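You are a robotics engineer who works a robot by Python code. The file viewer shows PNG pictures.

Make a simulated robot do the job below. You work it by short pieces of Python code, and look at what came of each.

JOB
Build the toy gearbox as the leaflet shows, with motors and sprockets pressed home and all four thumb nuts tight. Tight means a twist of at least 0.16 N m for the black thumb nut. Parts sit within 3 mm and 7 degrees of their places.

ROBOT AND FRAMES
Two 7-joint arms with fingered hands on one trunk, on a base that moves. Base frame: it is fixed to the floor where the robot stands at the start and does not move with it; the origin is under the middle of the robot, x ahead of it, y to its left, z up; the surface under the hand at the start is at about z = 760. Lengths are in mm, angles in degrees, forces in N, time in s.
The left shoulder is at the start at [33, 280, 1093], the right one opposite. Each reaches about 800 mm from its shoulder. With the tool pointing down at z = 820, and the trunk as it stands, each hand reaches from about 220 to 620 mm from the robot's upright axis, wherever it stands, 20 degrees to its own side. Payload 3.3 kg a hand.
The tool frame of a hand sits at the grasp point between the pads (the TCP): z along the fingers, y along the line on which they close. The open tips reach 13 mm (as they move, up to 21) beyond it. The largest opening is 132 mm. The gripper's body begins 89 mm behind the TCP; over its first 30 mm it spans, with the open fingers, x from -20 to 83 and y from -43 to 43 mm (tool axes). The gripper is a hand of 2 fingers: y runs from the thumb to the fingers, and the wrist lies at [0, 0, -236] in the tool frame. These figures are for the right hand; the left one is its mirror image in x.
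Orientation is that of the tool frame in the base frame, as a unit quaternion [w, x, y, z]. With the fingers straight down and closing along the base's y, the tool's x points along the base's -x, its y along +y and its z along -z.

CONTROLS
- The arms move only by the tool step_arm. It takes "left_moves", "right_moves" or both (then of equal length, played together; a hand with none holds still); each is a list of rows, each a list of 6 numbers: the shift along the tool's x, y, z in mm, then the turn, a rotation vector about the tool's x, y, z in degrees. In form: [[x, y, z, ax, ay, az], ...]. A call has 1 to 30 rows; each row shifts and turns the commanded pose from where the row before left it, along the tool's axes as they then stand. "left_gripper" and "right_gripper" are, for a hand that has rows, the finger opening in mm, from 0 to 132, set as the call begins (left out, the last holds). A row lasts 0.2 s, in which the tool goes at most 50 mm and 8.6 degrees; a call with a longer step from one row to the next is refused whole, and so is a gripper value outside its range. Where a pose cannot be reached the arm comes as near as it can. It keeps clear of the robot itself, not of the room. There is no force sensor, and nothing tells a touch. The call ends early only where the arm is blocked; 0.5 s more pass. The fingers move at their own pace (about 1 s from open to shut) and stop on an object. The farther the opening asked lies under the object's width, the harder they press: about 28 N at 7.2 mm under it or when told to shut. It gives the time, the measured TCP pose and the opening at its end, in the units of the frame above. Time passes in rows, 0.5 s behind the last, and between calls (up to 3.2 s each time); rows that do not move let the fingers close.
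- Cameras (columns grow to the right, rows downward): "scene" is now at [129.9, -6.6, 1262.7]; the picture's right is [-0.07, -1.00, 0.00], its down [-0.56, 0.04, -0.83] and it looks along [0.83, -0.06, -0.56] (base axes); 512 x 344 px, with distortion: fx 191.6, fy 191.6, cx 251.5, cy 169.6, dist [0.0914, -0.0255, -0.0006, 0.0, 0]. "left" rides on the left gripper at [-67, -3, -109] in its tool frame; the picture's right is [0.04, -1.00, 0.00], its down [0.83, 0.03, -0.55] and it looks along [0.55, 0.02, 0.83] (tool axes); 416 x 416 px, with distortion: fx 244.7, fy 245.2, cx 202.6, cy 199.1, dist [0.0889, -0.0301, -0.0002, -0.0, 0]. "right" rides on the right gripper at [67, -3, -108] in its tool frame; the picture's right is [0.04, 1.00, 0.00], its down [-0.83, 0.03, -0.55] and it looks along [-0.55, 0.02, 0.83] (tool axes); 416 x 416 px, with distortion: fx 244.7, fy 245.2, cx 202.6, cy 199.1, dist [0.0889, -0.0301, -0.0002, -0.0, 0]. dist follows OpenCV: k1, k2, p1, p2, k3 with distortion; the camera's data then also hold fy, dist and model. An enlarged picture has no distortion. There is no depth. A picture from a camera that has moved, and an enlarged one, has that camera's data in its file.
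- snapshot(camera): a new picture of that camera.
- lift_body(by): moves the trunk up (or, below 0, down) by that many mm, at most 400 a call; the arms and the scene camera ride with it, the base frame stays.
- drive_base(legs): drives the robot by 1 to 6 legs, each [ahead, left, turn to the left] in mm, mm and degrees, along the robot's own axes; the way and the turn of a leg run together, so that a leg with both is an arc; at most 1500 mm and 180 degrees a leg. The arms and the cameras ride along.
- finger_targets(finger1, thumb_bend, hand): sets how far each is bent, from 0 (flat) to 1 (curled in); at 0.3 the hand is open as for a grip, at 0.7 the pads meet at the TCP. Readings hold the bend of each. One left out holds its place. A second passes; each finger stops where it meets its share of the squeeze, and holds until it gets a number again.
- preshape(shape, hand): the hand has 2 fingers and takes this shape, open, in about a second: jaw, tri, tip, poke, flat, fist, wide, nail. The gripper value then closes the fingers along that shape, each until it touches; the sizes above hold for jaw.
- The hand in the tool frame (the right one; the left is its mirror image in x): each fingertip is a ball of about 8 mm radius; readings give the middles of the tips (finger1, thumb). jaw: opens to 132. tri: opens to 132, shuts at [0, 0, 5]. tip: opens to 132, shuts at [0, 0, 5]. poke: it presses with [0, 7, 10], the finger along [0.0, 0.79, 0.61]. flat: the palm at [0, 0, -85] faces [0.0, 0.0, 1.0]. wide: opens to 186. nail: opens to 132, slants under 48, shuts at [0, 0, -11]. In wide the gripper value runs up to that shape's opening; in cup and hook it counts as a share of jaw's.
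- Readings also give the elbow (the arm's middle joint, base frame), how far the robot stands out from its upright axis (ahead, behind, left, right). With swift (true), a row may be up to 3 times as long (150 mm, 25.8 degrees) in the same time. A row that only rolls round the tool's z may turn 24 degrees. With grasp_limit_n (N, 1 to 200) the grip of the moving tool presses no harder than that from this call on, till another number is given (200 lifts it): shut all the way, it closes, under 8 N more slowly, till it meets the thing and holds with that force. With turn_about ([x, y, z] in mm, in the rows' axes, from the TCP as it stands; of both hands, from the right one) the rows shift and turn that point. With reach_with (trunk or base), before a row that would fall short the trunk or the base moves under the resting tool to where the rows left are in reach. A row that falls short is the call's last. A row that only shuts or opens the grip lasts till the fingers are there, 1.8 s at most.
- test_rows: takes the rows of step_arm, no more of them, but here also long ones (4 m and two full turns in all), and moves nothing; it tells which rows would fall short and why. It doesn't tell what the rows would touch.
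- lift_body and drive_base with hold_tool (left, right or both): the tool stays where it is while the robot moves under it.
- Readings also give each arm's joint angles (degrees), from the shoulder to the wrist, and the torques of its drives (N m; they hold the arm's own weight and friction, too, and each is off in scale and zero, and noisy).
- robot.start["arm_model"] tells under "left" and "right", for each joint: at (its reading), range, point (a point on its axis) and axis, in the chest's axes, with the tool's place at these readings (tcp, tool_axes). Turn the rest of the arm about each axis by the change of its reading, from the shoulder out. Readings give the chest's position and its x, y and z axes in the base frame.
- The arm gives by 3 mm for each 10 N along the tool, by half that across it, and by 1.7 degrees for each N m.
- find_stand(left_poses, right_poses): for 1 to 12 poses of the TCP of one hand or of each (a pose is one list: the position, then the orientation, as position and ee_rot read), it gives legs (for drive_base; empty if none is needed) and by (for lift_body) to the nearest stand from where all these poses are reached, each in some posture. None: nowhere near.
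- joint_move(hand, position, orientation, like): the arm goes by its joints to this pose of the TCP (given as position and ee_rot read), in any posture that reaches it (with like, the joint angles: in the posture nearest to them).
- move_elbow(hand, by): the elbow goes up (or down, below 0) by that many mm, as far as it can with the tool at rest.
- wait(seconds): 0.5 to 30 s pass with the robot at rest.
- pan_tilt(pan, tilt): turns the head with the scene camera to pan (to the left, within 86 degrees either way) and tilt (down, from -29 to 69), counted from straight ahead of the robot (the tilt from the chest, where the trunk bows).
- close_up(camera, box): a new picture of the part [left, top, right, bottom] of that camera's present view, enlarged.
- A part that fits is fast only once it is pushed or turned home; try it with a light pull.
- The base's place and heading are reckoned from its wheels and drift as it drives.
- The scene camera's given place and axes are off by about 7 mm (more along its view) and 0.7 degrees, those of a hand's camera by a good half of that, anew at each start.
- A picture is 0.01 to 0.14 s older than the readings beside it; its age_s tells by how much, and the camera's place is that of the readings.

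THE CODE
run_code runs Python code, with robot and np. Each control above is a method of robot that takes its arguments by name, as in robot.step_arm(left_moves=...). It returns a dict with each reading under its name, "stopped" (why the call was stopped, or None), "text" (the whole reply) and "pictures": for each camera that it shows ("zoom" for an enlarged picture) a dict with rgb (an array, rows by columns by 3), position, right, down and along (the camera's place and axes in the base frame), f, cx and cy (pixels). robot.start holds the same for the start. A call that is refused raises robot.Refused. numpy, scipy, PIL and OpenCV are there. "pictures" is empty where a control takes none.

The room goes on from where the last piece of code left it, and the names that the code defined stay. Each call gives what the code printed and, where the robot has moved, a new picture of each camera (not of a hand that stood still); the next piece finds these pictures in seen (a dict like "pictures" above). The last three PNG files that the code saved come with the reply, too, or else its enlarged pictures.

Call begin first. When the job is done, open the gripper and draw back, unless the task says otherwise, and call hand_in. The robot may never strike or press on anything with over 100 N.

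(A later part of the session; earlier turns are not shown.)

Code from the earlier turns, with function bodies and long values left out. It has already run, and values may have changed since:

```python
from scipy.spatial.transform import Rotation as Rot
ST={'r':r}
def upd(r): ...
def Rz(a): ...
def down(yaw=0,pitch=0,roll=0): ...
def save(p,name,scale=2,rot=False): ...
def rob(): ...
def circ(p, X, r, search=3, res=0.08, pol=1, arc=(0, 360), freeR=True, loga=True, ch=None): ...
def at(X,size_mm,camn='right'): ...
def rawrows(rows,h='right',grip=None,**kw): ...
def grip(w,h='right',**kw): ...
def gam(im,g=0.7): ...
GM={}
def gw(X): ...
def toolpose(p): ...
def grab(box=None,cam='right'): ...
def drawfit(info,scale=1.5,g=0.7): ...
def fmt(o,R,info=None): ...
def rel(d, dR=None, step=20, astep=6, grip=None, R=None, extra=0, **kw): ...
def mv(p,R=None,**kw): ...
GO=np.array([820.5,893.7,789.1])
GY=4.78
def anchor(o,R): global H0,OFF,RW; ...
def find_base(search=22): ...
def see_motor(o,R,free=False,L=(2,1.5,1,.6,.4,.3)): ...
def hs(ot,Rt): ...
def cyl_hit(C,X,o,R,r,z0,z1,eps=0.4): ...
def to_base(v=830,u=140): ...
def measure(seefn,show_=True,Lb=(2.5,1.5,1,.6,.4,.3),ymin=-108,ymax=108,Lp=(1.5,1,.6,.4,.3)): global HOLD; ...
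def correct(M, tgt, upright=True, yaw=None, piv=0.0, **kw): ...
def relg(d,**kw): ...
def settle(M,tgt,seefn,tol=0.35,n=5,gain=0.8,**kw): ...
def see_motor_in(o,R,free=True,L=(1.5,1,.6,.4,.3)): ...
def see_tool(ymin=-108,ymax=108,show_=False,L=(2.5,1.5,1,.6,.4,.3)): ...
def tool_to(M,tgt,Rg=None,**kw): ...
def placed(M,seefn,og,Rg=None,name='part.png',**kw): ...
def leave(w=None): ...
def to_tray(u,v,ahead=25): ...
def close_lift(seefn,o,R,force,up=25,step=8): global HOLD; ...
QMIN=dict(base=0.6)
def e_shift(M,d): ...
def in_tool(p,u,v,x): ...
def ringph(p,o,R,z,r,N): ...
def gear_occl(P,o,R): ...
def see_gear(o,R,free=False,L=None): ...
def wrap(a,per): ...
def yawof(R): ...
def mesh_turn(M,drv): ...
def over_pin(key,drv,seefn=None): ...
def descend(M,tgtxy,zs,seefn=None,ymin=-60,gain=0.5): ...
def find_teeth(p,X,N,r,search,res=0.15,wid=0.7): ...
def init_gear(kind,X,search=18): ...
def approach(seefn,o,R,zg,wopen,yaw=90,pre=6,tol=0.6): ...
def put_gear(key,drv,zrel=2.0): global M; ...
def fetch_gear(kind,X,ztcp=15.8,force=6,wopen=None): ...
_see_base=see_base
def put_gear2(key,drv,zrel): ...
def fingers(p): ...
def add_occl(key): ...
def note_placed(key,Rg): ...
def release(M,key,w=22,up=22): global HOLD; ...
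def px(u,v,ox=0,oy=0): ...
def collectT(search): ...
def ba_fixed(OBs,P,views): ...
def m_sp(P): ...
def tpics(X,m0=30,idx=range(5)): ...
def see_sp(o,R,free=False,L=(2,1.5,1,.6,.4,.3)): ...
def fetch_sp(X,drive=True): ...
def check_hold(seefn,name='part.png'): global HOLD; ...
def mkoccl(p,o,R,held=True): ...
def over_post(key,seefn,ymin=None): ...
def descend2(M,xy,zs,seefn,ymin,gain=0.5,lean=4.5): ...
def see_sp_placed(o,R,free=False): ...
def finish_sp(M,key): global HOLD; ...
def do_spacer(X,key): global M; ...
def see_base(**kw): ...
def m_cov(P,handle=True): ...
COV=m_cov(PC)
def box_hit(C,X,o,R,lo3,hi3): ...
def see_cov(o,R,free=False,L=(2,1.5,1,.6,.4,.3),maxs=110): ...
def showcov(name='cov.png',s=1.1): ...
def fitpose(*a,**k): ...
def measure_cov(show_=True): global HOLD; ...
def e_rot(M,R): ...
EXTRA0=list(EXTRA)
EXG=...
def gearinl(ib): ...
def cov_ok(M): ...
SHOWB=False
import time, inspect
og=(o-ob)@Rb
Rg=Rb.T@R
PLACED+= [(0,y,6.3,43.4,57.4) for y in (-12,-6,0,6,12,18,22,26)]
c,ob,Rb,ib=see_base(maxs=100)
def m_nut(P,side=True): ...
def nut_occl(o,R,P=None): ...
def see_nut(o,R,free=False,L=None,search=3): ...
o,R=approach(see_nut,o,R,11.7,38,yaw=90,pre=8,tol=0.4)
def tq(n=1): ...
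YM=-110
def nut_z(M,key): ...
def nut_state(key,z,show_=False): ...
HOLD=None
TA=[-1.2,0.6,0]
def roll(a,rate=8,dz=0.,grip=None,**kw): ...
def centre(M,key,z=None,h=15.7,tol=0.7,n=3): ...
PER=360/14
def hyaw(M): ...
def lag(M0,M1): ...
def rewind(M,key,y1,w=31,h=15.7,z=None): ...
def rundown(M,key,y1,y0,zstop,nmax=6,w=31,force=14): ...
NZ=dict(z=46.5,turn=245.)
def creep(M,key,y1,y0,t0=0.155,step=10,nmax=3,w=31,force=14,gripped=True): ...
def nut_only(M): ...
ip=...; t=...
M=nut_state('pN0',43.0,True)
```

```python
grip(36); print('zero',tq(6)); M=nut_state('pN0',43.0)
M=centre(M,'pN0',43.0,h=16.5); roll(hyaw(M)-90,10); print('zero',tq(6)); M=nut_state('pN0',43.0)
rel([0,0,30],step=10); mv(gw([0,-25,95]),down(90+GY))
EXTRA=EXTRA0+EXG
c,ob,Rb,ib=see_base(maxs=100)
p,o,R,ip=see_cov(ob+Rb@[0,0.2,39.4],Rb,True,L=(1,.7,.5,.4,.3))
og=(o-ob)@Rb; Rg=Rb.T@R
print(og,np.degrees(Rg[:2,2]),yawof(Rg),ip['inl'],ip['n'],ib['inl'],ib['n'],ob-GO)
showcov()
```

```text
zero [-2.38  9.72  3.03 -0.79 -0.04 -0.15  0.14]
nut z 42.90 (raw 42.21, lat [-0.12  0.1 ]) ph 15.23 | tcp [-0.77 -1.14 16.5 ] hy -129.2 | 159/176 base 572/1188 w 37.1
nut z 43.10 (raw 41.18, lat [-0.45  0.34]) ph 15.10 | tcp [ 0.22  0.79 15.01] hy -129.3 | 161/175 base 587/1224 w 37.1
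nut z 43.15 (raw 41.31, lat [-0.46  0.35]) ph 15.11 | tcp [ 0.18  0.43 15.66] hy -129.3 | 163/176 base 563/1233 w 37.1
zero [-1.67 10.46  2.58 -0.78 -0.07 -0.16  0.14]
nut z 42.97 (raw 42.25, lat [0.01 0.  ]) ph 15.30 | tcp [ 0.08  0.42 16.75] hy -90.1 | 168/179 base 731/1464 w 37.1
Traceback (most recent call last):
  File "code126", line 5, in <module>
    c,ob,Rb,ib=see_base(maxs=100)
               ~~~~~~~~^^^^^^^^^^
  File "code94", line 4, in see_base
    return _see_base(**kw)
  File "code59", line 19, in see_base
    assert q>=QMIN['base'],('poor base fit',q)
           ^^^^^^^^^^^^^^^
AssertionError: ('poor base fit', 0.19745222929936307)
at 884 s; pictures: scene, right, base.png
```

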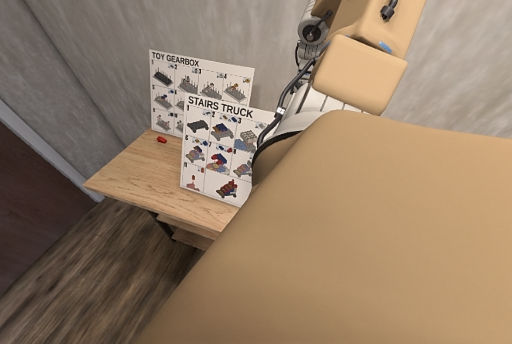

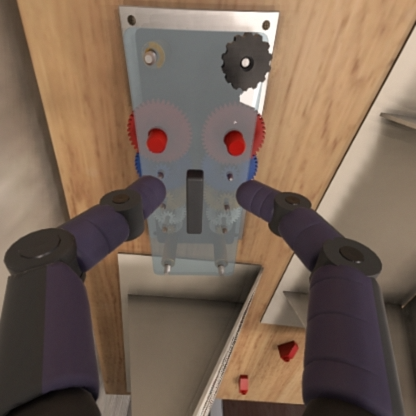

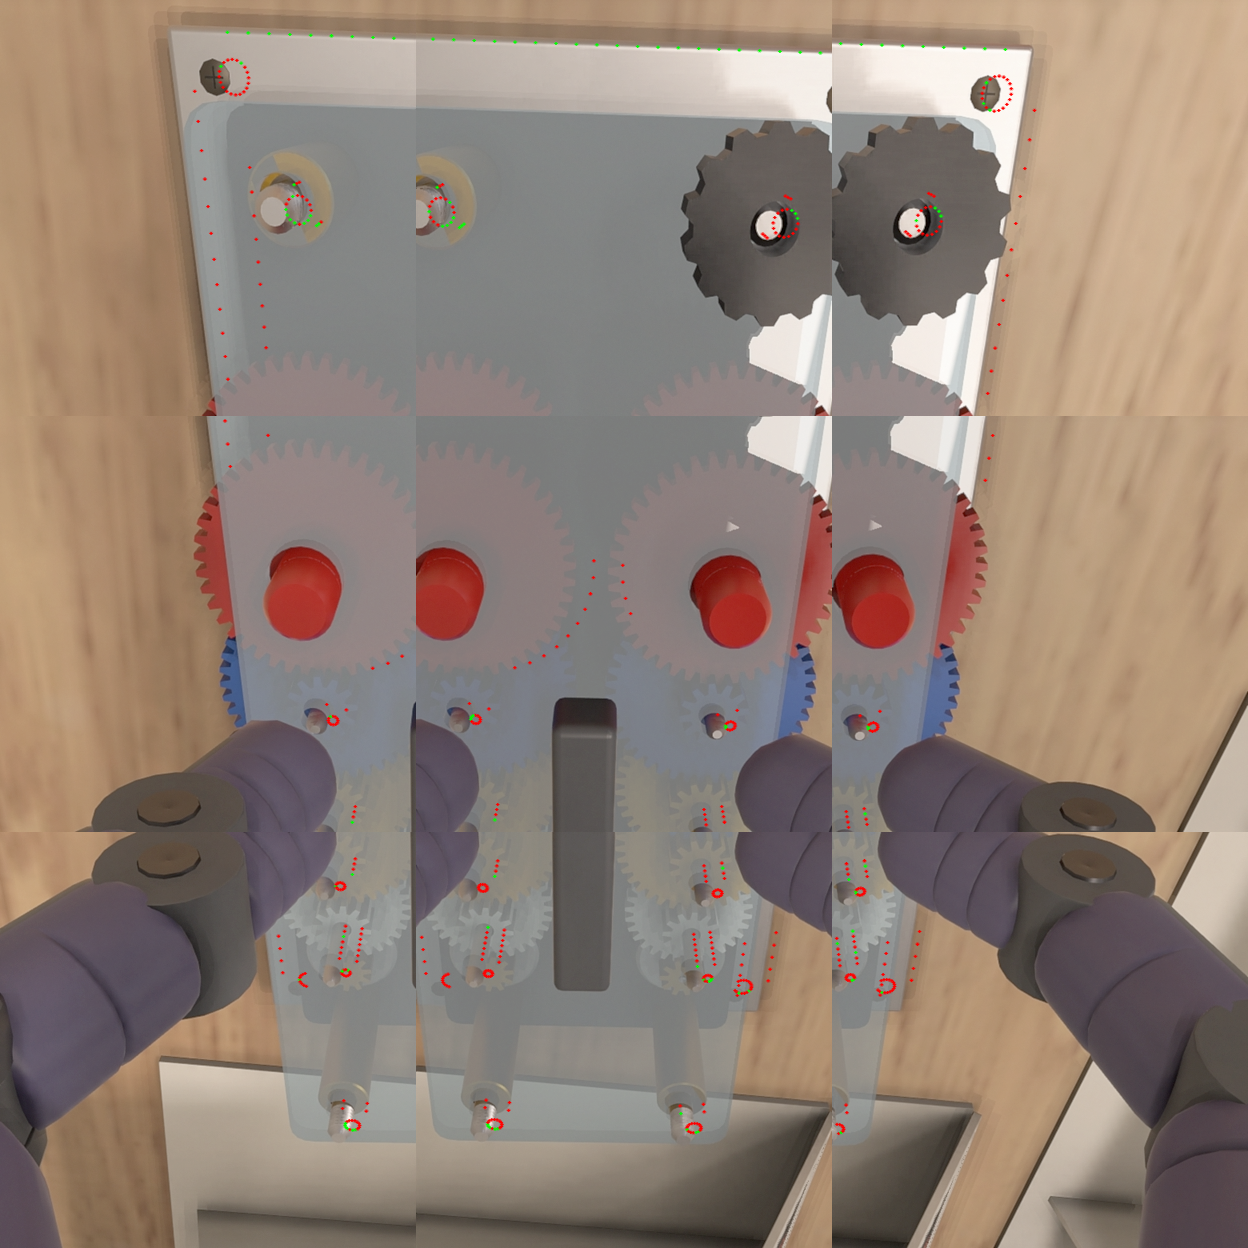

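```python
print(rob(), ST['r']['right_joint angles'])
PLACED.append((-25,-84,12.5,47,57))
o,R=find_base(8); c,ob,Rb,ib=see_base(o=o,R=R,maxs=100); print(fmt(ob,Rb,ib))
p,o,R,ip=see_cov(ob+Rb@[0,0.2,39.4],Rb,True,L=(1,.7,.5,.4,.3))
og=(o-ob)@Rb; Rg=Rb.T@R
print(og,np.degrees(Rg[:2,2]),yawof(Rg),ip['inl'],ip['n'],ib['inl'],ib['n'],ob-GO)
showcov()
```

```text
(array([137.32, 782.32]), np.float64(89.502709097777)) [17.0, 128.8, -72.2, 98.6, -33.0, 30.2, -10.7]
o [822.64 894.87 789.73] yaw 5.45 tilt(x,y) 0.12 -0.08 n 956/1648 rms 0.076 sd [0.02 0.03 0.06 0.03 0.04 0.02]
[ 0.61 -0.39 39.15] [-0.24 -0.11] -0.011620733417208507 484 792 956 1648 [2.14 1.17 0.63]
at 884 s; pictures: cov.png
```

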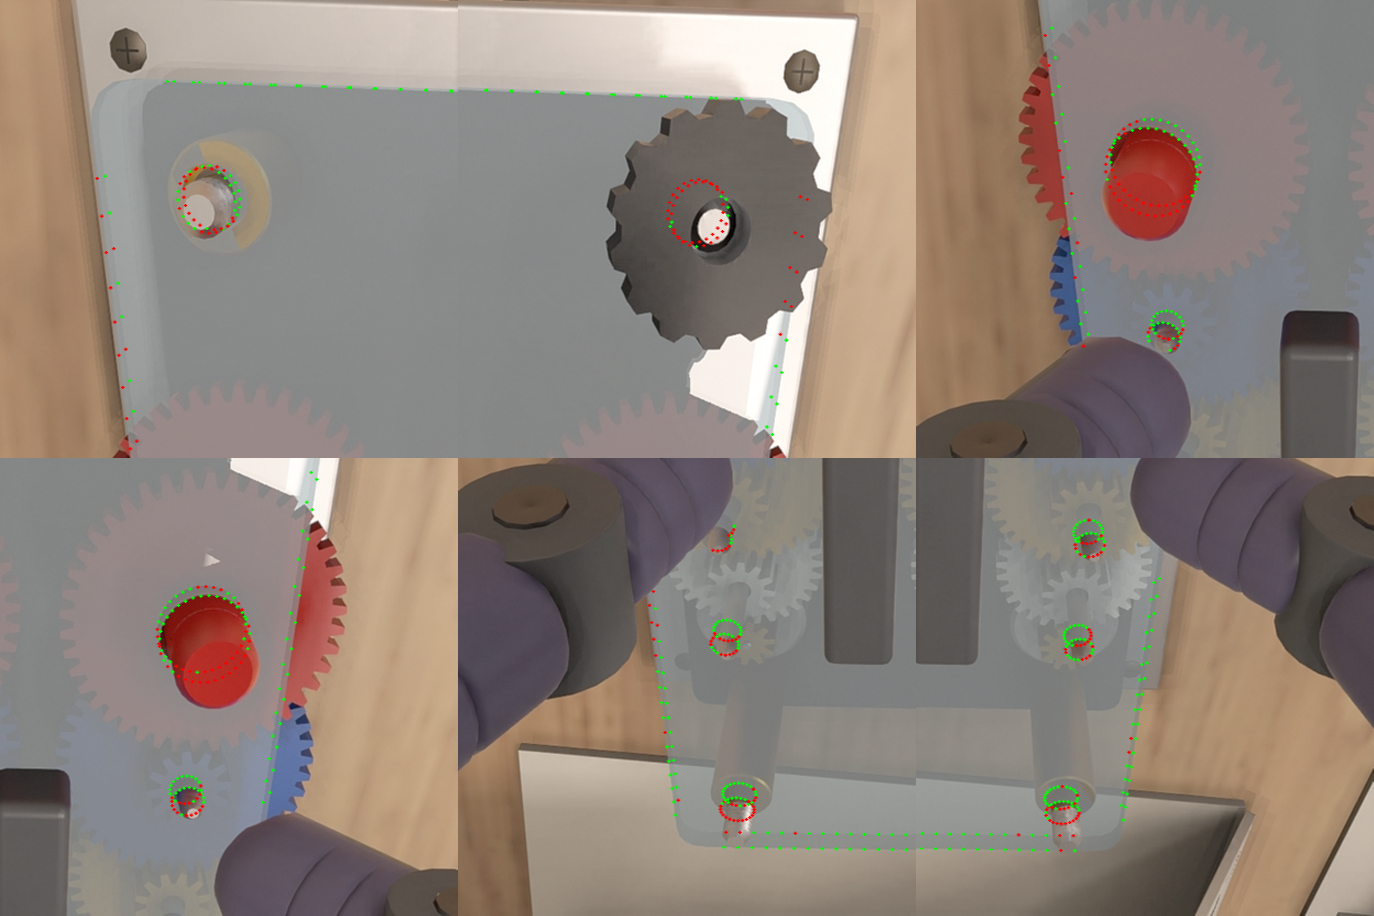

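```python
COG=np.array([.55,-.35,39.2]); COVE=[(m[0],m[1],m[2],.4) for m in e_shift([m for i,m in enumerate(COV) if i%16>=12],COG)]
EXTRA=EXTRA0+EXG+COVE
LASTB={}
def see_base(**kw):
    kw['show_']=kw.get('show_',False) and SHOWB; kw['ymin']=max(kw.get('ymin',-108),-110)
    if kw.get('o') is None and 'o' in LASTB:
        try: out=_see_base(**dict(kw,o=LASTB['o'],R=LASTB['R']))
        except AssertionError: out=_see_base(**kw)
    else: out=_see_base(**kw)
    LASTB['o']=out[1]; LASTB['R']=Rz(yawof(out[2])); return out
_anchor=anchor
def anchor(o,R): _anchor(o,R); LASTB.clear()
QMIN['base']=0.4
def pick_nut(u,v,force=14):
    global HOLD
    HOLD=None
    c=to_tray(u,v); X=np.array([u,v,777.3]); p=at(X,70); X,rr,q=circ(p,X,3.35,16,pol=1,res=.12); print(X,rr,q); assert q>.7 and abs(rr-3.35)<.3
    mv(X+[0,0,40],down(90),grip=38); p,o,R,inf=see_nut(X-[0,0,14],np.eye(3),search=4); print(fmt(o,R,inf)); assert inf['inl']>.7*inf['n']
    o,R=approach(see_nut,o,R,11.7,38,yaw=90,pre=8,tol=0.5)
    q=close_lift(see_nut,o,R,force,up=25); assert q>.7
    rel([0,0,40],step=15)
leave(36)
print(rob())
pick_nut(505,438)
```

```text
(array([137.32, 782.32]), np.float64(89.502709097777))
rob (array([-162.54,  414.09]), np.float64(90.40270909777699))
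right p [509.18 433.82 898.71] yaw,pitch,roll [90.13  0.07  0.47] w 37.0 j [25.2, 136.1, -86.6, 102.2, -29.8, 31.5, -13.7] elb [ 336.  370. 1330.] t 890.0
[508.61 428.81 777.3 ] 3.3199900814904457 1.0
o [508.33 430.28 764.34] yaw 12.30 tilt(x,y) 0.00 0.01 n 165/179 rms 0.037 sd [0.03 0.21 0.43 0.12 0.12 0.21]
  err [-0.71  0.72 -6.13] 169/178
  err [-0.44 -1.07 -1.3 ] 167/178
  err [0.53 0.07 0.73] 168/178
  err [0.42 0.26 0.38] 166/178
  w 21.6 [[-0.3, 18.1, 3.6], [0.1, -16.5, 3.7]]
  in tool [-1.19  1.04 14.95] lean(x,y) -0.19 -0.01 152/163
  in tool [-1.41  1.36 15.35] lean(x,y) -0.16 0.75 146/164 21.1
at 899 s; pictures: scene, right, left, pick.png
```

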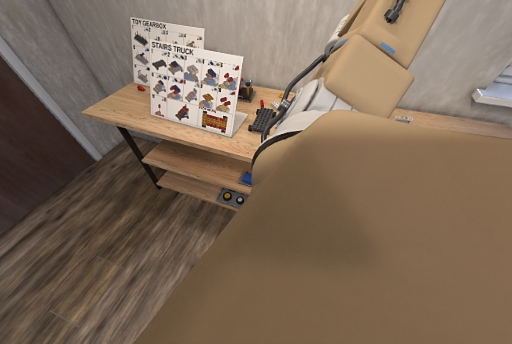

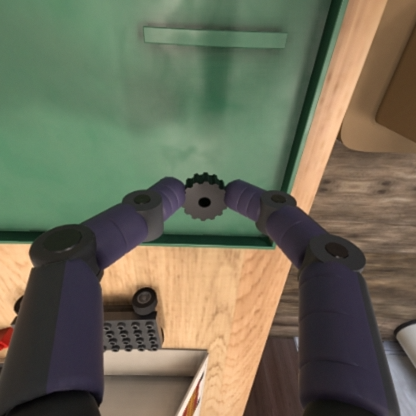

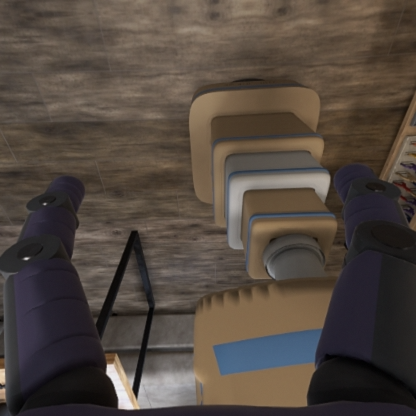

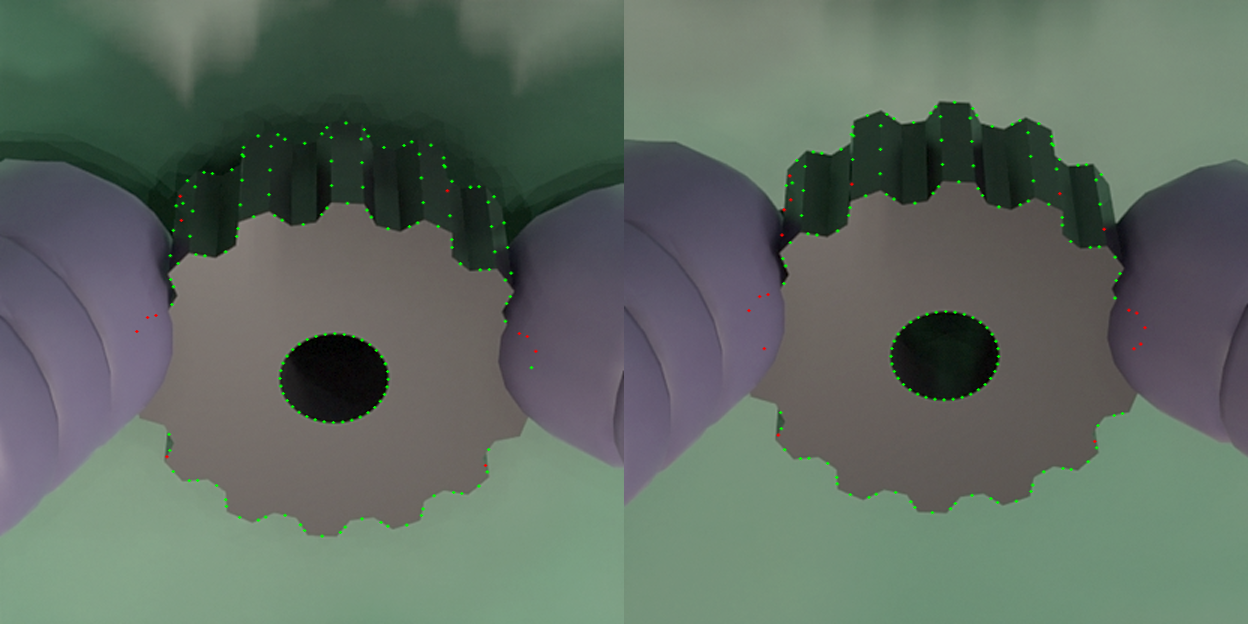

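```python
check_hold(see_nut,None); upd(robot.wait(seconds=2)); check_hold(see_nut,None)
assert abs(HOLD[0][0])<2.2
to_base(842)
check_hold(see_nut,None)
M=over_post('pF1',see_nut,ymin=-10)
```

```text
in tool [-1.44  1.35 15.31] lean(x,y) -0.17 0.86 148/164 21.1
  in tool [-1.48  1.36 15.36] lean(x,y) -0.16 0.72 148/164 21.1
rob (array([133.06, 830.89]), np.float64(89.802709097777))
o [821.58 894.92 788.63] yaw 5.47 tilt(x,y) -0.05 0.06 n 417/653 rms 0.078 sd [0.05 0.05 0.12 0.05 0.06 0.03]
anchor shift [ 1.08  1.22 -0.47] 0.69
(array([131.27, 837.92]), np.float64(89.11664801922063))
right p [808.69 842.41 899.97] yaw,pitch,roll [88.57 -0.34 -0.23] w 21.1 j [24.2, 135.8, -86.5, 101.5, -29.3, 31.4, -13.4] elb [ 634.  784. 1332.] t 906.1
  in tool [-1.6   1.01 15.42] lean(x,y) -0.24 -0.46 147/162 21.1
part [23.06 86.43 69.26] lean [-0.03  0.41] yaw 10.9 | tcp [24.03 84.74 84.65] | hold [-1.7   1.07 15.38] | fit 394/595 149/161 db [0.26 0.49 0.69] w 20.8
part [26.27 84.51 60.95] lean [ 0.16 -0.18] yaw 11.4 | tcp [27.3  82.62 76.36] | hold [-1.74  1.05 15.43] | fit 412/600 151/161 db [ 1.05 -0.62  0.63] w 20.8
part [25.18 83.39 54.71] lean [ 0.03 -0.18] yaw 11.4 | tcp [26.18 81.46 70.17] | hold [-1.8   1.06 15.47] | fit 400/585 152/161 db [ 0.12 -0.97  0.44] w 20.8
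part [23.99 83.07 52.84] lean [ 0.12 -0.15] yaw 11.4 | tcp [25.02 81.16 68.27] | hold [-1.78  1.07 15.44] | fit 397/592 153/161 db [ 0.24 -0.56  0.89] w 20.8
part [25.33 84.1  53.22] lean [ 0.13 -0.21] yaw 11.4 | tcp [26.35 82.17 68.66] | hold [-1.79  1.06 15.45] | fit 358/478 152/161 db [-0.52  0.11  0.09] w 20.8
at 911 s; pictures: scene, right, left, part.png
```

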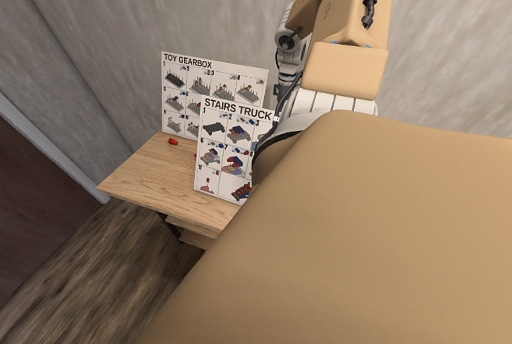

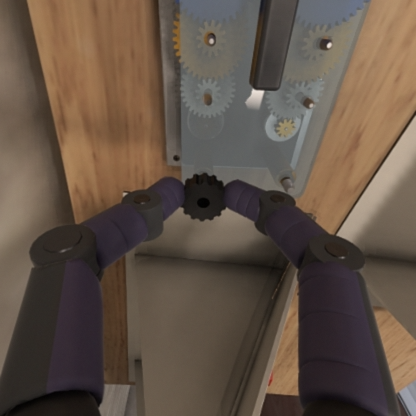

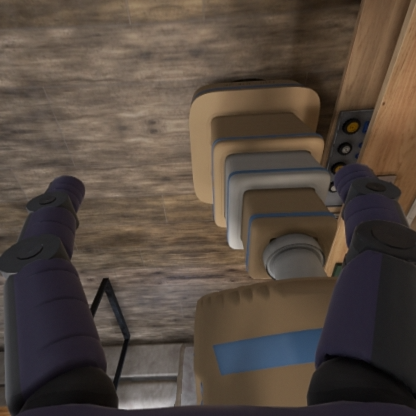

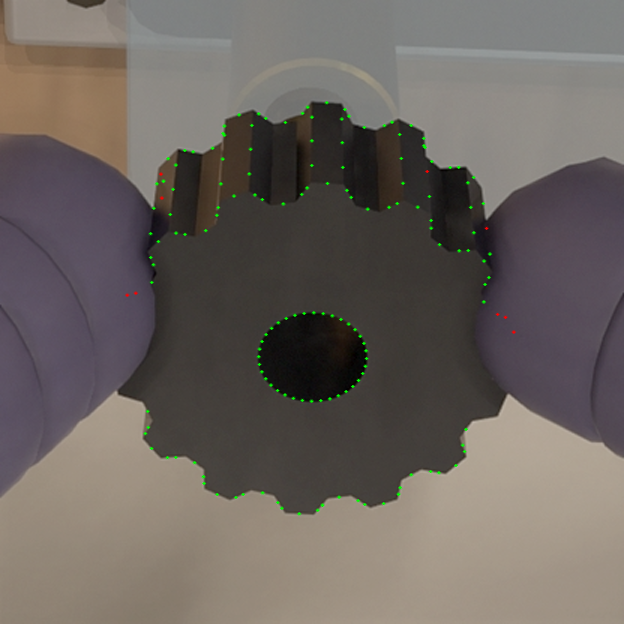

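```python
def start_nut(M,key,a=38):
    global HOLD
    xy=GM[key][:2]+[0,.45]
    for i in range(9):
        z0=M['og'][2]; e=xy-M['og'][:2]; 
        if z0<48.5: e=xy-(M['tg']+M['tRg']@H0_)[:2]
        else: H0_=HOLD[0].copy()
        relg([.55*e[0],.55*e[1],-1.6 if z0>48.3 else -1.1],step=2); M=measure(see_nut,ymin=YM,show_=False); print('   tq',tq(1))
        assert np.degrees(np.linalg.norm(M['Rg'][:2,2]))<4
        if M['og'][2]<46.8 and H0_[2]-HOLD[0][2]>0.2: break
        assert H0_[2]-HOLD[0][2]<1.0,'stuck high'
    n=int(np.ceil(a/8)); ta=np.array(TA)+[HOLD[0][0],HOLD[0][1],0]
    r=rawrows([[0,0,a/360/n,0,0,a/n]]*n,turn_about=[float(x) for x in ta]); M=measure(see_nut,ymin=YM); print('   tq',tq(2),nut_z(M,key))
    return M
YM=-10
M=start_nut(M,'pF1')
```

```text
part [25.68 83.87 51.41] lean [ 0.04 -0.18] yaw 11.4 | tcp [26.69 81.93 66.86] | hold [-1.81  1.05 15.47] | fit 374/575 150/161 db [ 0.15 -0.59 -0.  ] w 20.8
   tq [ 2.1  12.78  3.09 -1.43  0.05 -0.18  0.12]
part [25.04 84.35 50.5 ] lean [ 0.07 -0.17] yaw 11.4 | tcp [26.05 82.44 65.91] | hold [-1.77  1.06 15.42] | fit 391/555 150/161 db [ 0.57 -0.3   0.21] w 20.8
   tq [ 1.91 12.16  3.04 -1.59  0.01 -0.23  0.17]
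part [24.73 83.81 49.65] lean [ 0.02 -0.19] yaw 11.4 | tcp [25.73 81.86 65.11] | hold [-1.82  1.05 15.47] | fit 392/608 152/161 db [-0.59  0.03  1.56] w 20.8
   tq [ 3.25 12.2   3.04 -1.18  0.05 -0.23  0.15]
part [24.86 84.66 47.39] lean [ 0.28 -0.15] yaw 11.4 | tcp [25.93 82.7  62.86] | hold [-1.82  1.07 15.49] | fit 339/448 151/161 db [-0.21  0.71  0.37] w 20.8
   tq [ 2.74 12.48  2.93 -1.45  0.01 -0.24  0.15]
part [24.98 84.53 46.4 ] lean [ 0.   -0.21] yaw 11.4 | tcp [26.16 82.53 61.79] | hold [-1.85  1.19 15.41] | fit 411/585 152/160 db [-0.35 -0.52  0.8 ] w 20.8
   tq [ 2.44 12.75  2.59 -1.75 -0.02 -0.38  0.1 ]
part [24.94 84.5  46.46] lean [-0.03 -0.2 ] yaw 11.4 | tcp [25.98 82.43 61.6 ] | hold [-1.92  1.09 15.16] | fit 367/550 149/160 db [ 0.24 -0.25  0.97] w 20.8
   tq [ 2.38 12.1   2.35 -0.45 -0.17 -0.06  0.17]
part [25.25 84.41 46.47] lean [ 0.04 -0.08] yaw -26.0 | tcp [24.83 82.   61.39] | hold [-2.08  1.09 14.94] | fit 426/682 149/161 db [ 0.08 -0.1   0.92] w 20.8
   tq [ 1.41 11.48  2.94 -0.7  -0.27  0.    0.14] (np.float64(47.141974964556894), array([-0.01,  0.01]))
at 916 s; pictures: scene, right, part.png
```

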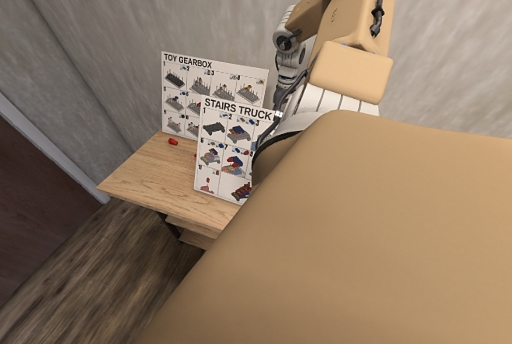

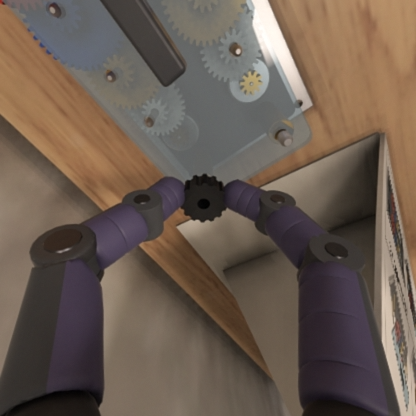

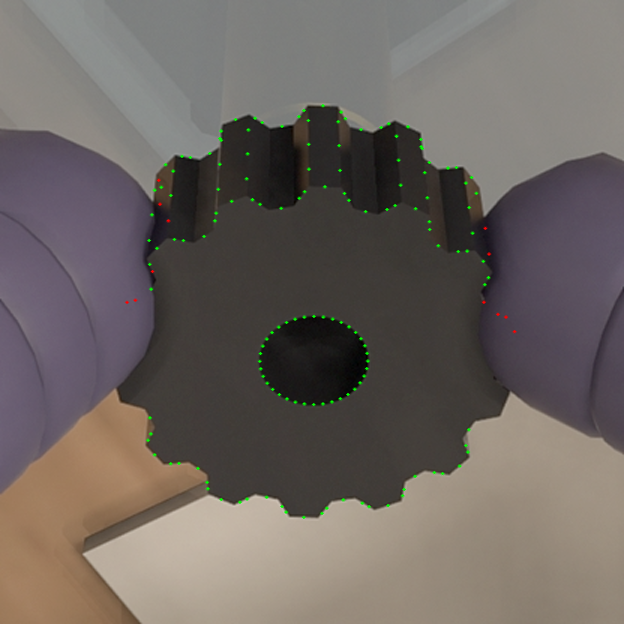

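```python
grip(33); HOLD=None
key='pF1'; M=nut_state(key,47.1); M=centre(M,key,47.1)
NZ=dict(z=47.1,turn=38.)
M=rewind(M,key,120,33,z=47.1)
print(ST['r']['right_joint angles'],ST['r']['right_elbow'])
save(gam(grab()['rgb']),'c.png',2)
```

```text
nut z 47.17 (raw 46.47, lat [-0.01  0.01]) ph 25.39 | tcp [-0.42 -2.44 13.29] hy -128.1 | 170/178 base 433/751 w 34.9
nut z 47.21 (raw 46.54, lat [-0.03  0.02]) ph 25.39 | tcp [ 0.46  0.75 15.8 ] hy -128.1 | 172/178 base 414/642 w 34.9
nut z 47.24 (raw 46.53, lat [ 0. -0.]) ph 25.41 | tcp [ 0.1  -0.   16.14] hy -128.1 | 171/179 base 354/558 w 34.9
nut z 47.18 (raw 46.47, lat [0.01 0.  ]) ph 25.38 | tcp [ 0.01 -0.   15.95] hy -59.8 | 168/175 base 354/585 w 34.9
[-2.4, 119.8, -56.2, 85.2, -29.3, 33.9, -36.0] [1114.4, 117.2, 1275.0]
at 919 s; pictures: scene, right, c.png
```

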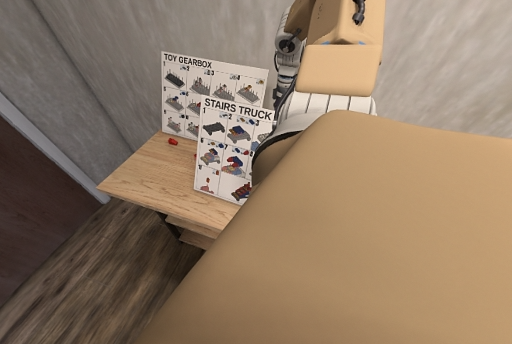

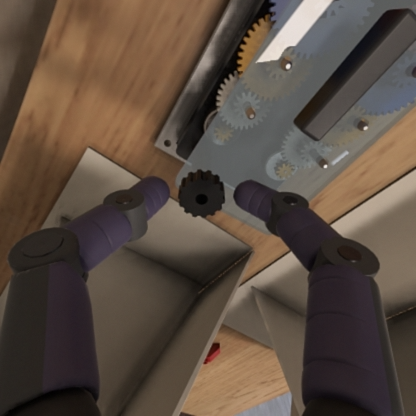

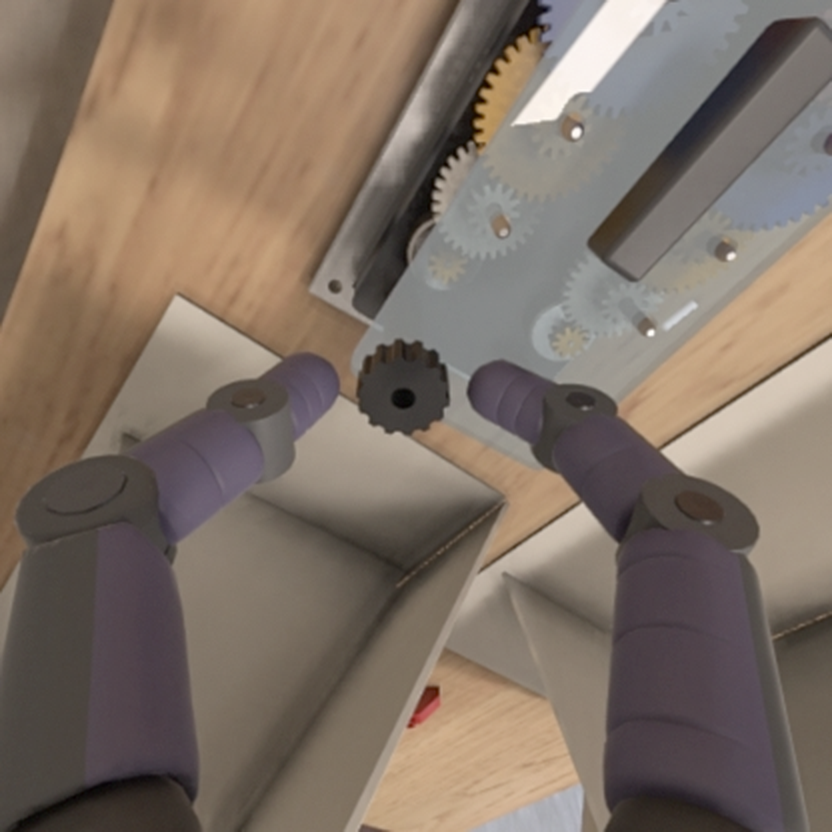

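```python
def rundown(M,key,y1,y0,zstop,nmax=6,w=31,force=14):
    import io,contextlib
    for s in range(nmax):
        z=NZ['z']
        if z<=zstop+.05: break
        with contextlib.redirect_stdout(io.StringIO()) as buf:
            M0=rewind(M,key,y1,w,z=z,h=15.9); grip(0,grasp_limit_n=force)
            a=min(hyaw(M0)-y0,(z-zstop)*360+5)
            r=roll(a,8,a/360); T7=r['right_joint torques'][6]; M=nut_state(key,z-a/360); lg=lag(M0,M)
        if '!!' in buf.getvalue(): print(buf.getvalue())
        NZ['turn']+=a-lg; NZ['z']=0.7*(z-(a-lg)/360)+0.3*(M0['z']+M['z']-(a-lg)/360)/2
        print(f"== stroke {a:.0f} lag {lg:.1f} t7 {T7:.2f} seen {M0['z']:.2f} {M['z']:.2f} z {NZ['z']:.2f} total {NZ['turn']:.0f} off {M0['tg'][:2]-GM[key][:2]} {M['tg'][:2]-GM[key][:2]} tq {r['right_joint torques'][4:6]} {r['stopped']}")
        if abs(lg)>5 or T7>0.27 or r['stopped']: print('HALT'); break
    save(drawfit(M['ip'],1.5)[0],'part.png',1)
    return M
t0=time.time(); M=rundown(M,key,140,52,43.7,nmax=4,w=32); print(time.time()-t0)
```

```text
== stroke 88 lag 2.4 t7 0.22 seen 47.22 46.95 z 46.89 total 123 off [ 0.03 -0.22] [0.14 0.04] tq [0.54, -0.42] None
== stroke 87 lag 1.6 t7 0.16 seen 46.99 46.73 z 46.68 total 209 off [-0.02 -0.03] [ 0.53 -0.37] tq [-0.13, -0.48] None
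== stroke 88 lag 4.0 t7 0.21 seen 46.72 46.51 z 46.46 total 293 off [-0.28 -0.53] [ 0.02 -0.83] tq [0.01, -0.72] None
== stroke 88 lag 2.5 t7 0.10 seen 46.50 46.30 z 46.24 total 379 off [ 0.11 -0.19] [-0.08 -0.36] tq [0.67, -0.6] None
171.62548732757568
at 948 s; pictures: scene, right, part.png
```

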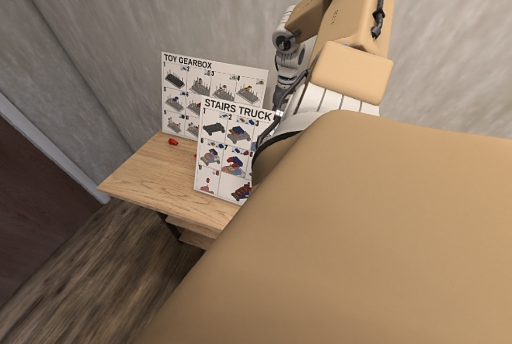

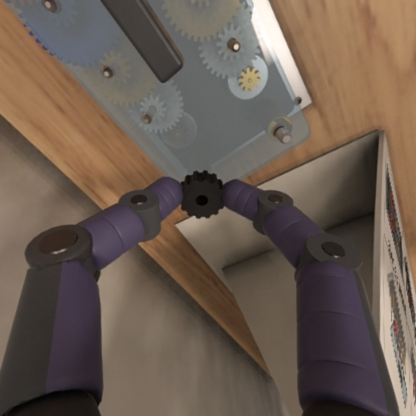

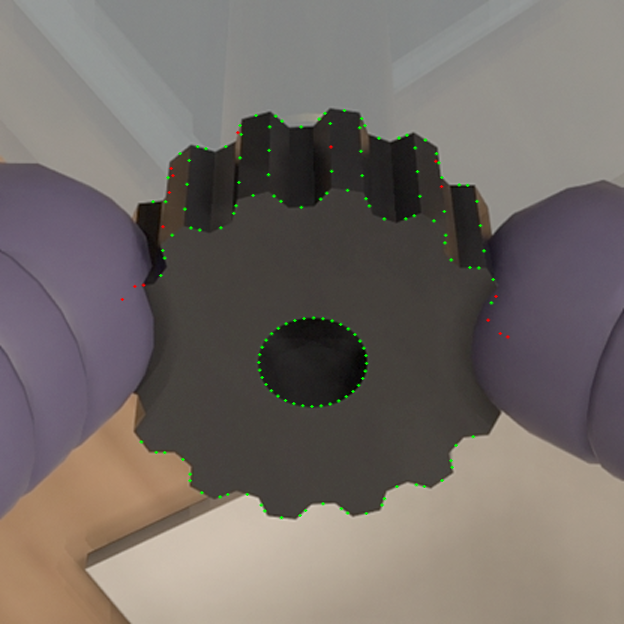

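```python
M=rundown(M,key,140,52,43.6,nmax=6,w=32)
```

```text
== stroke 88 lag 1.2 t7 0.20 seen 46.26 46.00 z 46.00 total 466 off [0.41 0.4 ] [-0.2  -0.66] tq [0.08, -0.6] None
== stroke 88 lag 0.3 t7 0.17 seen 46.01 45.83 z 45.77 total 554 off [ 0.65 -0.15] [-0.23 -0.73] tq [0.71, -0.79] None
== stroke 88 lag 3.3 t7 0.13 seen 45.74 45.52 z 45.53 total 639 off [-0.6   0.32] [0.8  0.52] tq [0.27, -0.7] None
== stroke 88 lag 1.8 t7 0.21 seen 45.55 45.24 z 45.28 total 725 off [0.   0.43] [0.81 0.2 ] tq [-0.31, -0.66] None
== stroke 88 lag 5.2 t7 0.14 seen 45.29 45.03 z 45.05 total 808 off [0.66 0.12] [ 0.36 -1.37] tq [0.75, -0.68] None
HALT
at 988 s; pictures: scene, part.png
```

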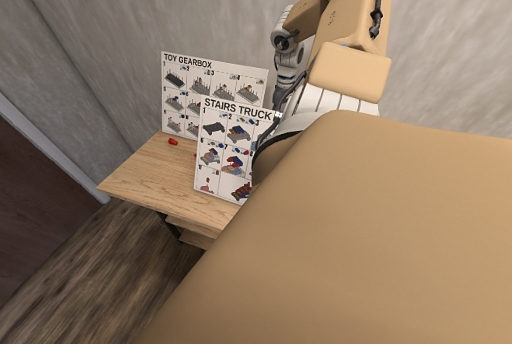

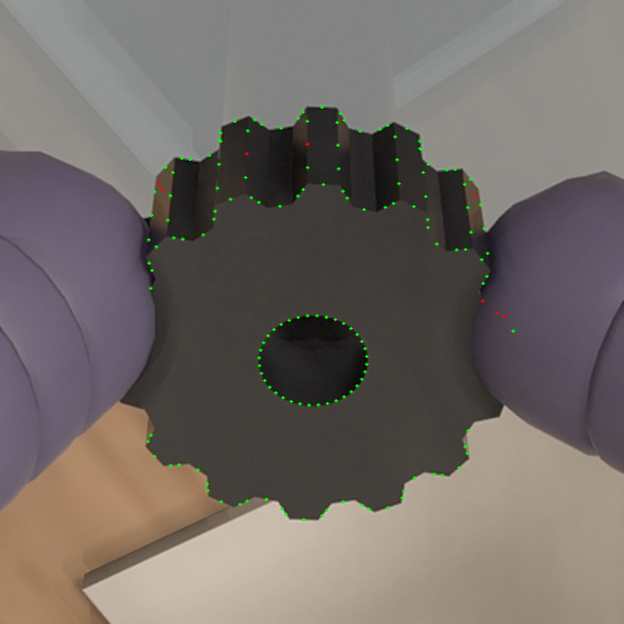

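```python
M=rundown(M,key,140,52,43.6,nmax=6,w=32); print(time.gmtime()[3:5])
```

```text
== stroke 88 lag 2.2 t7 0.13 seen 45.05 44.82 z 44.81 total 894 off [0.18 0.18] [-0.3  -0.25] tq [0.57, -0.21] None
== stroke 88 lag 1.0 t7 0.18 seen 44.81 44.62 z 44.58 total 981 off [-0.04 -0.65] [-0.14 -0.58] tq [0.19, -0.5] None
== stroke 88 lag -0.0 t7 0.12 seen 44.58 44.31 z 44.33 total 1069 off [-0.15 -0.07] [-0.55 -0.52] tq [0.45, -0.31] None
== stroke 88 lag -0.5 t7 0.17 seen 44.31 44.10 z 44.08 total 1158 off [ 0.44 -0.42] [-0.34 -1.04] tq [0.33, -0.82] None
== stroke 88 lag 1.1 t7 0.19 seen 44.02 43.88 z 43.84 total 1245 off [ 0.25 -0.08] [-0.08 -0.37] tq [0.34, -0.83] None
== stroke 88 lag 1.8 t7 0.19 seen 43.82 43.67 z 43.61 total 1331 off [ 0.35 -0.46] [-0.05 -0.36] tq [0.58, -0.17] None
(3, 35)
at 1032 s; pictures: scene, part.png
```

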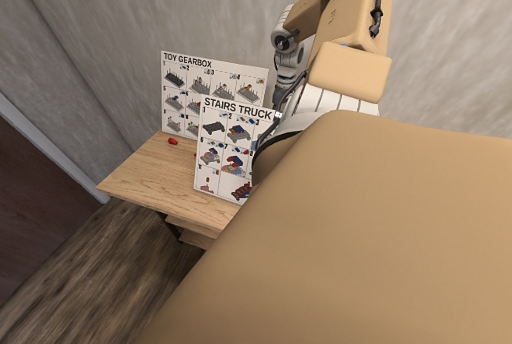

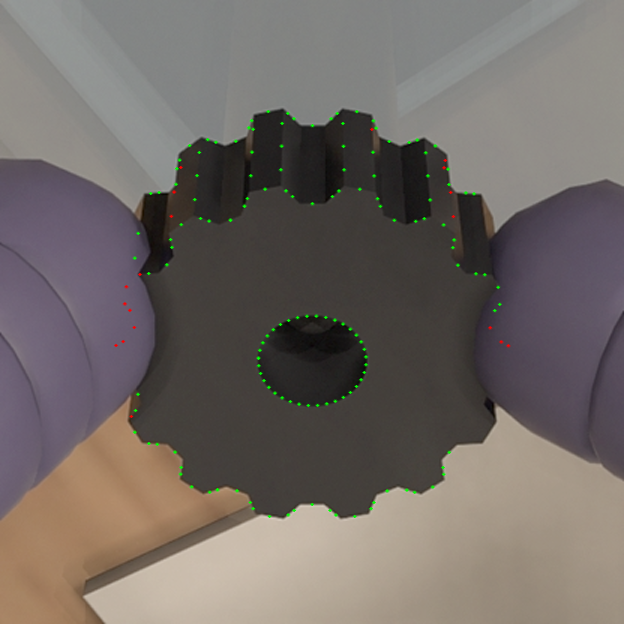

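```python
def in_hand(M):
    p,o,R,ip=see_nut(M['ob']+M['Rb']@M['og'],M['Rb']@M['Rg'],False); tp,tR=toolpose(p)
    return (yawof(R)-yawof(tR@np.diag([1,-1,-1.]))), (o-tp)@tR, ip
def tighten(M,key,y1,y0,target=0.26,nmax=3,w=32,force=200,h=15.7,step=8):
    import io,contextlib
    for s in range(nmax):
        z=NZ['z']
        with contextlib.redirect_stdout(io.StringIO()):
            M0=rewind(M,key,y1,w,z=z,h=h)
        zero=tq(4)[6]; grip(0,grasp_limit_n=force); a0,x0,ip=in_hand(M0); a=0; log=[]; best=0; why='end'; sl=0; al=a0
        while hyaw(M0)-a-step>=y0-2:
            r=roll(step,step,step/360); a+=step; t=r['right_joint torques'][6]-0.14
            if t>target-.06: t=tq(3)[6]-0.14
            a1,x1,ip=in_hand(M0); sl+=(a1-al+PER/2)%PER-PER/2; al=a1; best=max(best,t)
            log.append(f"{t:.2f}/{sl:.1f}/{x1[0]:.1f}")
            if t>=target: why='target'; break
            if abs(x1[0])>2.4: why='drift'; break
        grip(w+2)
        with contextlib.redirect_stdout(io.StringIO()): M=nut_state(key,z-a/360)
        turned=hyaw(M0)-hyaw(M)-sl; turned+=(-(M['ny']-M0['ny'])-turned+PER/2)%PER-PER/2
        NZ['turn']+=turned; NZ['z']=z-turned/360
        print(f"== {why}: hand {a} nut {turned:.1f} zero {zero:.3f} max twist {best:.2f} z {M['z']:.2f} total {NZ['turn']:.0f} | twist/slip/x",' '.join(log))
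        if why=='target': break
    save(drawfit(M['ip'],1.5)[0],'part.png',1)
    return M
M=tighten(M,key,140,52,nmax=3)
```

```text
== end: hand 88 nut 79.6 zero 0.162 max twist 0.14 z 43.45 total 1410 | twist/slip/x 0.03/-0.0/-0.6 -0.01/0.1/-0.6 0.04/0.7/-0.8 0.06/4.2/-1.7 -0.05/4.5/-1.5 -0.08/4.8/-1.8 0.04/5.6/-1.7 0.09/6.4/-2.1 0.14/7.3/-1.9 0.11/7.8/-2.2 0.10/8.1/-2.2
== end: hand 88 nut 77.4 zero 0.162 max twist 0.20 z 43.23 total 1488 | twist/slip/x 0.07/1.3/-0.9 0.10/1.5/-0.9 0.07/1.8/-0.9 0.04/2.1/-1.0 0.14/2.4/-1.1 0.12/2.7/-1.1 0.02/6.1/-0.1 0.20/7.9/-0.2 0.13/8.5/-0.3 0.16/8.9/-0.2 0.18/9.6/-0.3
== drift: hand 16 nut 2.0 zero 0.143 max twist 0.19 z 43.36 total 1490 | twist/slip/x 0.13/7.3/-2.1 0.19/12.6/-3.0
at 1068 s; pictures: scene, right, part.png
```

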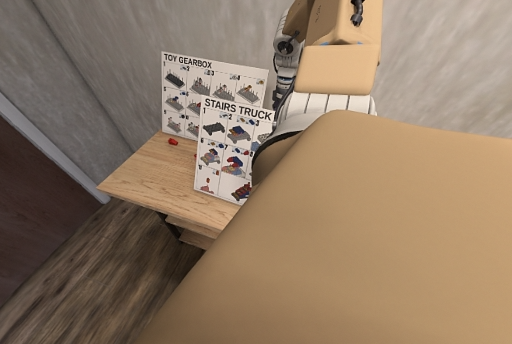

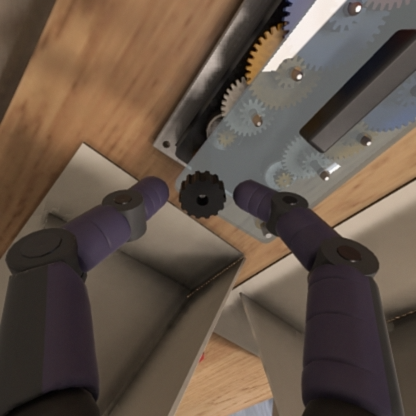

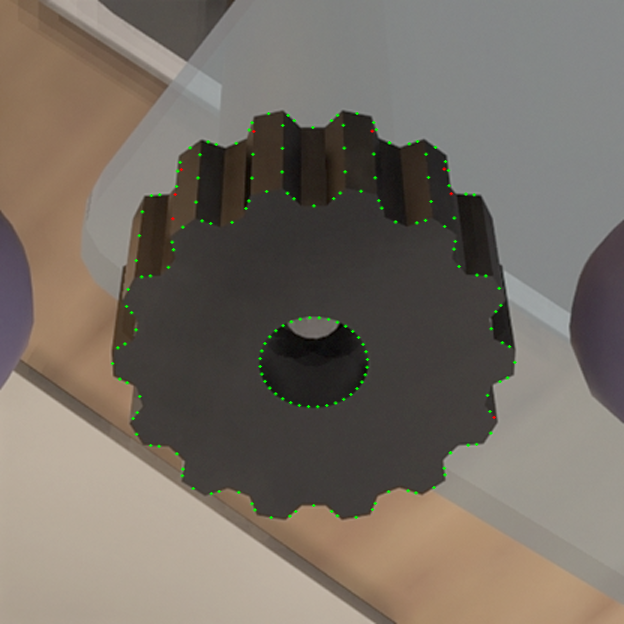

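```python
def quiet(f,*a,**k):
    import io,contextlib
    with contextlib.redirect_stdout(io.StringIO()) as buf: out=f(*a,**k)
    if '!!' in buf.getvalue(): print(buf.getvalue())
    return out
def centre2(M,key,z,h,tol=0.35,n=8):
    for i in range(n):
        e=np.array([GM[key][0],GM[key][1],z+h])-M['tg']
        if np.linalg.norm(e[:2])<tol and abs(e[2])<.6: break
        a=np.cross(-M['tRg'][:,2],[0,0,1.]); dRg=Rot.from_rotvec(a).as_matrix() if np.linalg.norm(a)>.012 else np.eye(3)
        rel(M['Rb']@(e*(1 if i==0 else .6)),M['Rb']@dRg@M['Rb'].T,R=M['tR'],step=4); M=quiet(nut_state,key,z)
    return M
def twist(M,key,y1,a=30,rate=5,h=15.2,w=33,force=200,nread=4,xo=0.):
    z=NZ['z']
    if abs(hyaw(M)-y1)>3: roll(hyaw(M)-y1,14); M=quiet(nut_state,key,z)
    M0=centre2(M,key,z,h); z0=tq(4)
    rawrows([[0]*6]*2,'right',0,grasp_limit_n=force); a0,x0,ip=in_hand(M0); t0=tq(1); wd=ST['r']['right_grip_width']; tips=ST['r']['right_fingertips']
    r=roll(a,rate,a/360); t1=r['right_joint torques']; t=tq(nread); a1,x1,ip=in_hand(M0); save(drawfit(ip,1.5)[0],'part.png',1)
    grip(w); M=quiet(nut_state,key,z); sl=(a1-a0+PER*.15)%PER-PER*.15
    turned=a-sl; turned+=(-(M['ny']-M0['ny'])-turned+PER/2)%PER-PER/2; NZ['turn']+=turned; NZ['z']=z-turned/360
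    print(f"hand {a} slip {sl:.1f} nut {turned:.1f} total {NZ['turn']:.0f} | zero {z0[6]:.3f} gripped {t0[6]:.2f} end {t1[6]:.2f} mean {t[6]:.3f} -> twist {t[6]-.145:.3f} | j5,6 {z0[4:6]} {t0[4:6]} {t[4:6]} | in hand {x0} -> {x1} w {wd} tips {tips} z {M['z']:.2f}")
    return M
M=twist(M,key,115,30)
```

```text
hand 30 slip 13.3 nut 15.7 total 1506 | zero 0.128 gripped 0.20 end 0.43 mean 0.400 -> twist 0.255 | j5,6 [-0.06 -0.14] [-0.03  0.16] [ 0.64 -0.02] | in hand [-0.8   0.77 15.55] -> [-2.77  1.07 15.42] w 17.7 tips [[-0.4, 17.5, 4.9], [-0.2, -15.9, 3.9]] z 43.13
at 1076 s; pictures: scene, right, part.png
```

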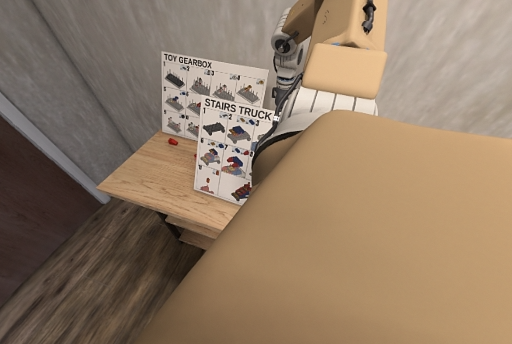

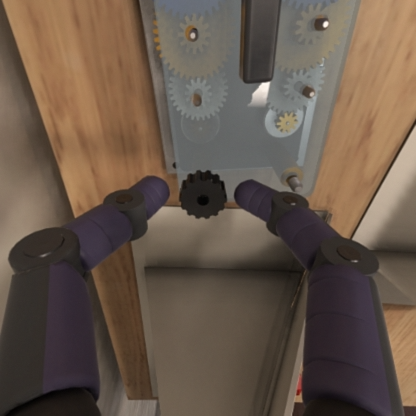

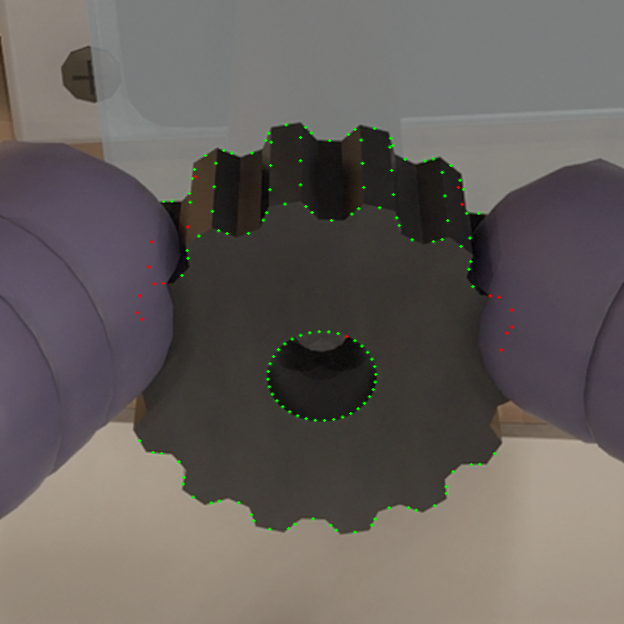

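```python
XO=np.array([0.9,0.4,0]); TA=[-0.3,1.0,0]
def centre2(M,key,z,h,tol=0.35,n=8):
    for i in range(n):
        e=np.array([GM[key][0],GM[key][1],z+h])-M['tRg']@XO-M['tg']
        if np.linalg.norm(e[:2])<tol and abs(e[2])<.6: break
        a=np.cross(-M['tRg'][:,2],[0,0,1.]); dRg=Rot.from_rotvec(a).as_matrix() if np.linalg.norm(a)>.012 else np.eye(3)
        rel(M['Rb']@(e*(1 if i==0 else .6)),M['Rb']@dRg@M['Rb'].T,R=M['tR'],step=4); M=quiet(nut_state,key,z)
    return M
def swing(a,lift=8):
    n=max(1,int(np.ceil(abs(a)/14)))
    return rawrows([[0,0,-lift,0,0,0],[0]*6]+[[0,0,0,0,0,a/n]]*n+[[0]*6,[0,0,lift/2,0,0,0],[0,0,lift/2,0,0,0]],turn_about=TA)
def rewind(M,key,y1,w=31,h=15.7,z=None):
    z=M['z'] if z is None else z
    grip(w); swing(hyaw(M)-y1); M=nut_state(key,z); return centre2(M,key,z,h,tol=.7,n=3)
def pick_nut(u,v,force=14):
    global HOLD
    HOLD=None
    c=to_tray(u,v); X=np.array([u,v,777.3]); p=at(X,70); X,rr,q=circ(p,X,3.35,16,pol=1,res=.12); print(X,rr,q); assert q>.7 and abs(rr-3.35)<.3
    mv(X+[0,0,40],down(90),grip=38); p,o,R,inf=see_nut(X-[0,0,14],np.eye(3),search=4); print(fmt(o,R,inf)); assert inf['inl']>.7*inf['n']
    tp,tR=toolpose(p); rel(o-tR@XO+[0,0,24]-tp,step=8)
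    for i in range(5):
        p,o,R,inf=see_nut(o,R); tp,tR=toolpose(p); e=o-tR@XO+[0,0,16.5]-tp; print('  err',e,inf['inl'],inf['n']); assert inf['inl']>.7*inf['n']
        if np.linalg.norm(e[:2])<.5 and abs(e[2])<.6: break
        if i<4: rel(e*(1 if i==0 else .7),step=4)
    q=close_lift(see_nut,o,R,force,up=25); assert q>.7
    rel([0,0,40],step=15)
PLACED.append((25,84,12.5,47,57))
rel([0,0,20],step=8); mv(gw([15,50,85]),down(90+GY)); leave(36)
pick_nut(704,262)
```

```text
rob (array([ 23.49, 225.36]), np.float64(89.71664801922063))
right p [698.33 240.34 899.97] yaw,pitch,roll [89.85  0.06 -0.15] w 35.2 j [27.3, 135.7, -85.6, 101.7, -33.1, 30.7, -15.0] elb [ 526.  171. 1325.] t 1085.0
[692.97 265.31 777.3 ] 3.304700168398126 1.0
o [693.   264.45 764.79] yaw -3.15 tilt(x,y) 0.01 0.00 n 162/175 rms 0.036 sd [0.03 0.2  0.41 0.12 0.12 0.21]
  err [-0.09 -0.15 -7.92] 84 93
  err [-0.28  0.59 -0.42] 164 175
  err [-0.25  0.58 -0.61] 163 175
  err [ 0.58  0.49 -0.04] 166 175
  err [ 0.74 -0.27 -0.39] 166 175
  w 20.9 [[-0.5, 17.3, 4.8], [-1.0, -18.4, 5.1]]
  in tool [ 1.08 -0.6  15.78] lean(x,y) -0.18 -0.09 148/171
  in tool [ 0.82 -0.6  16.1 ] lean(x,y) 0.07 -0.31 147/169 20.9
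at 1093 s; pictures: scene, right, left, pick.png
```

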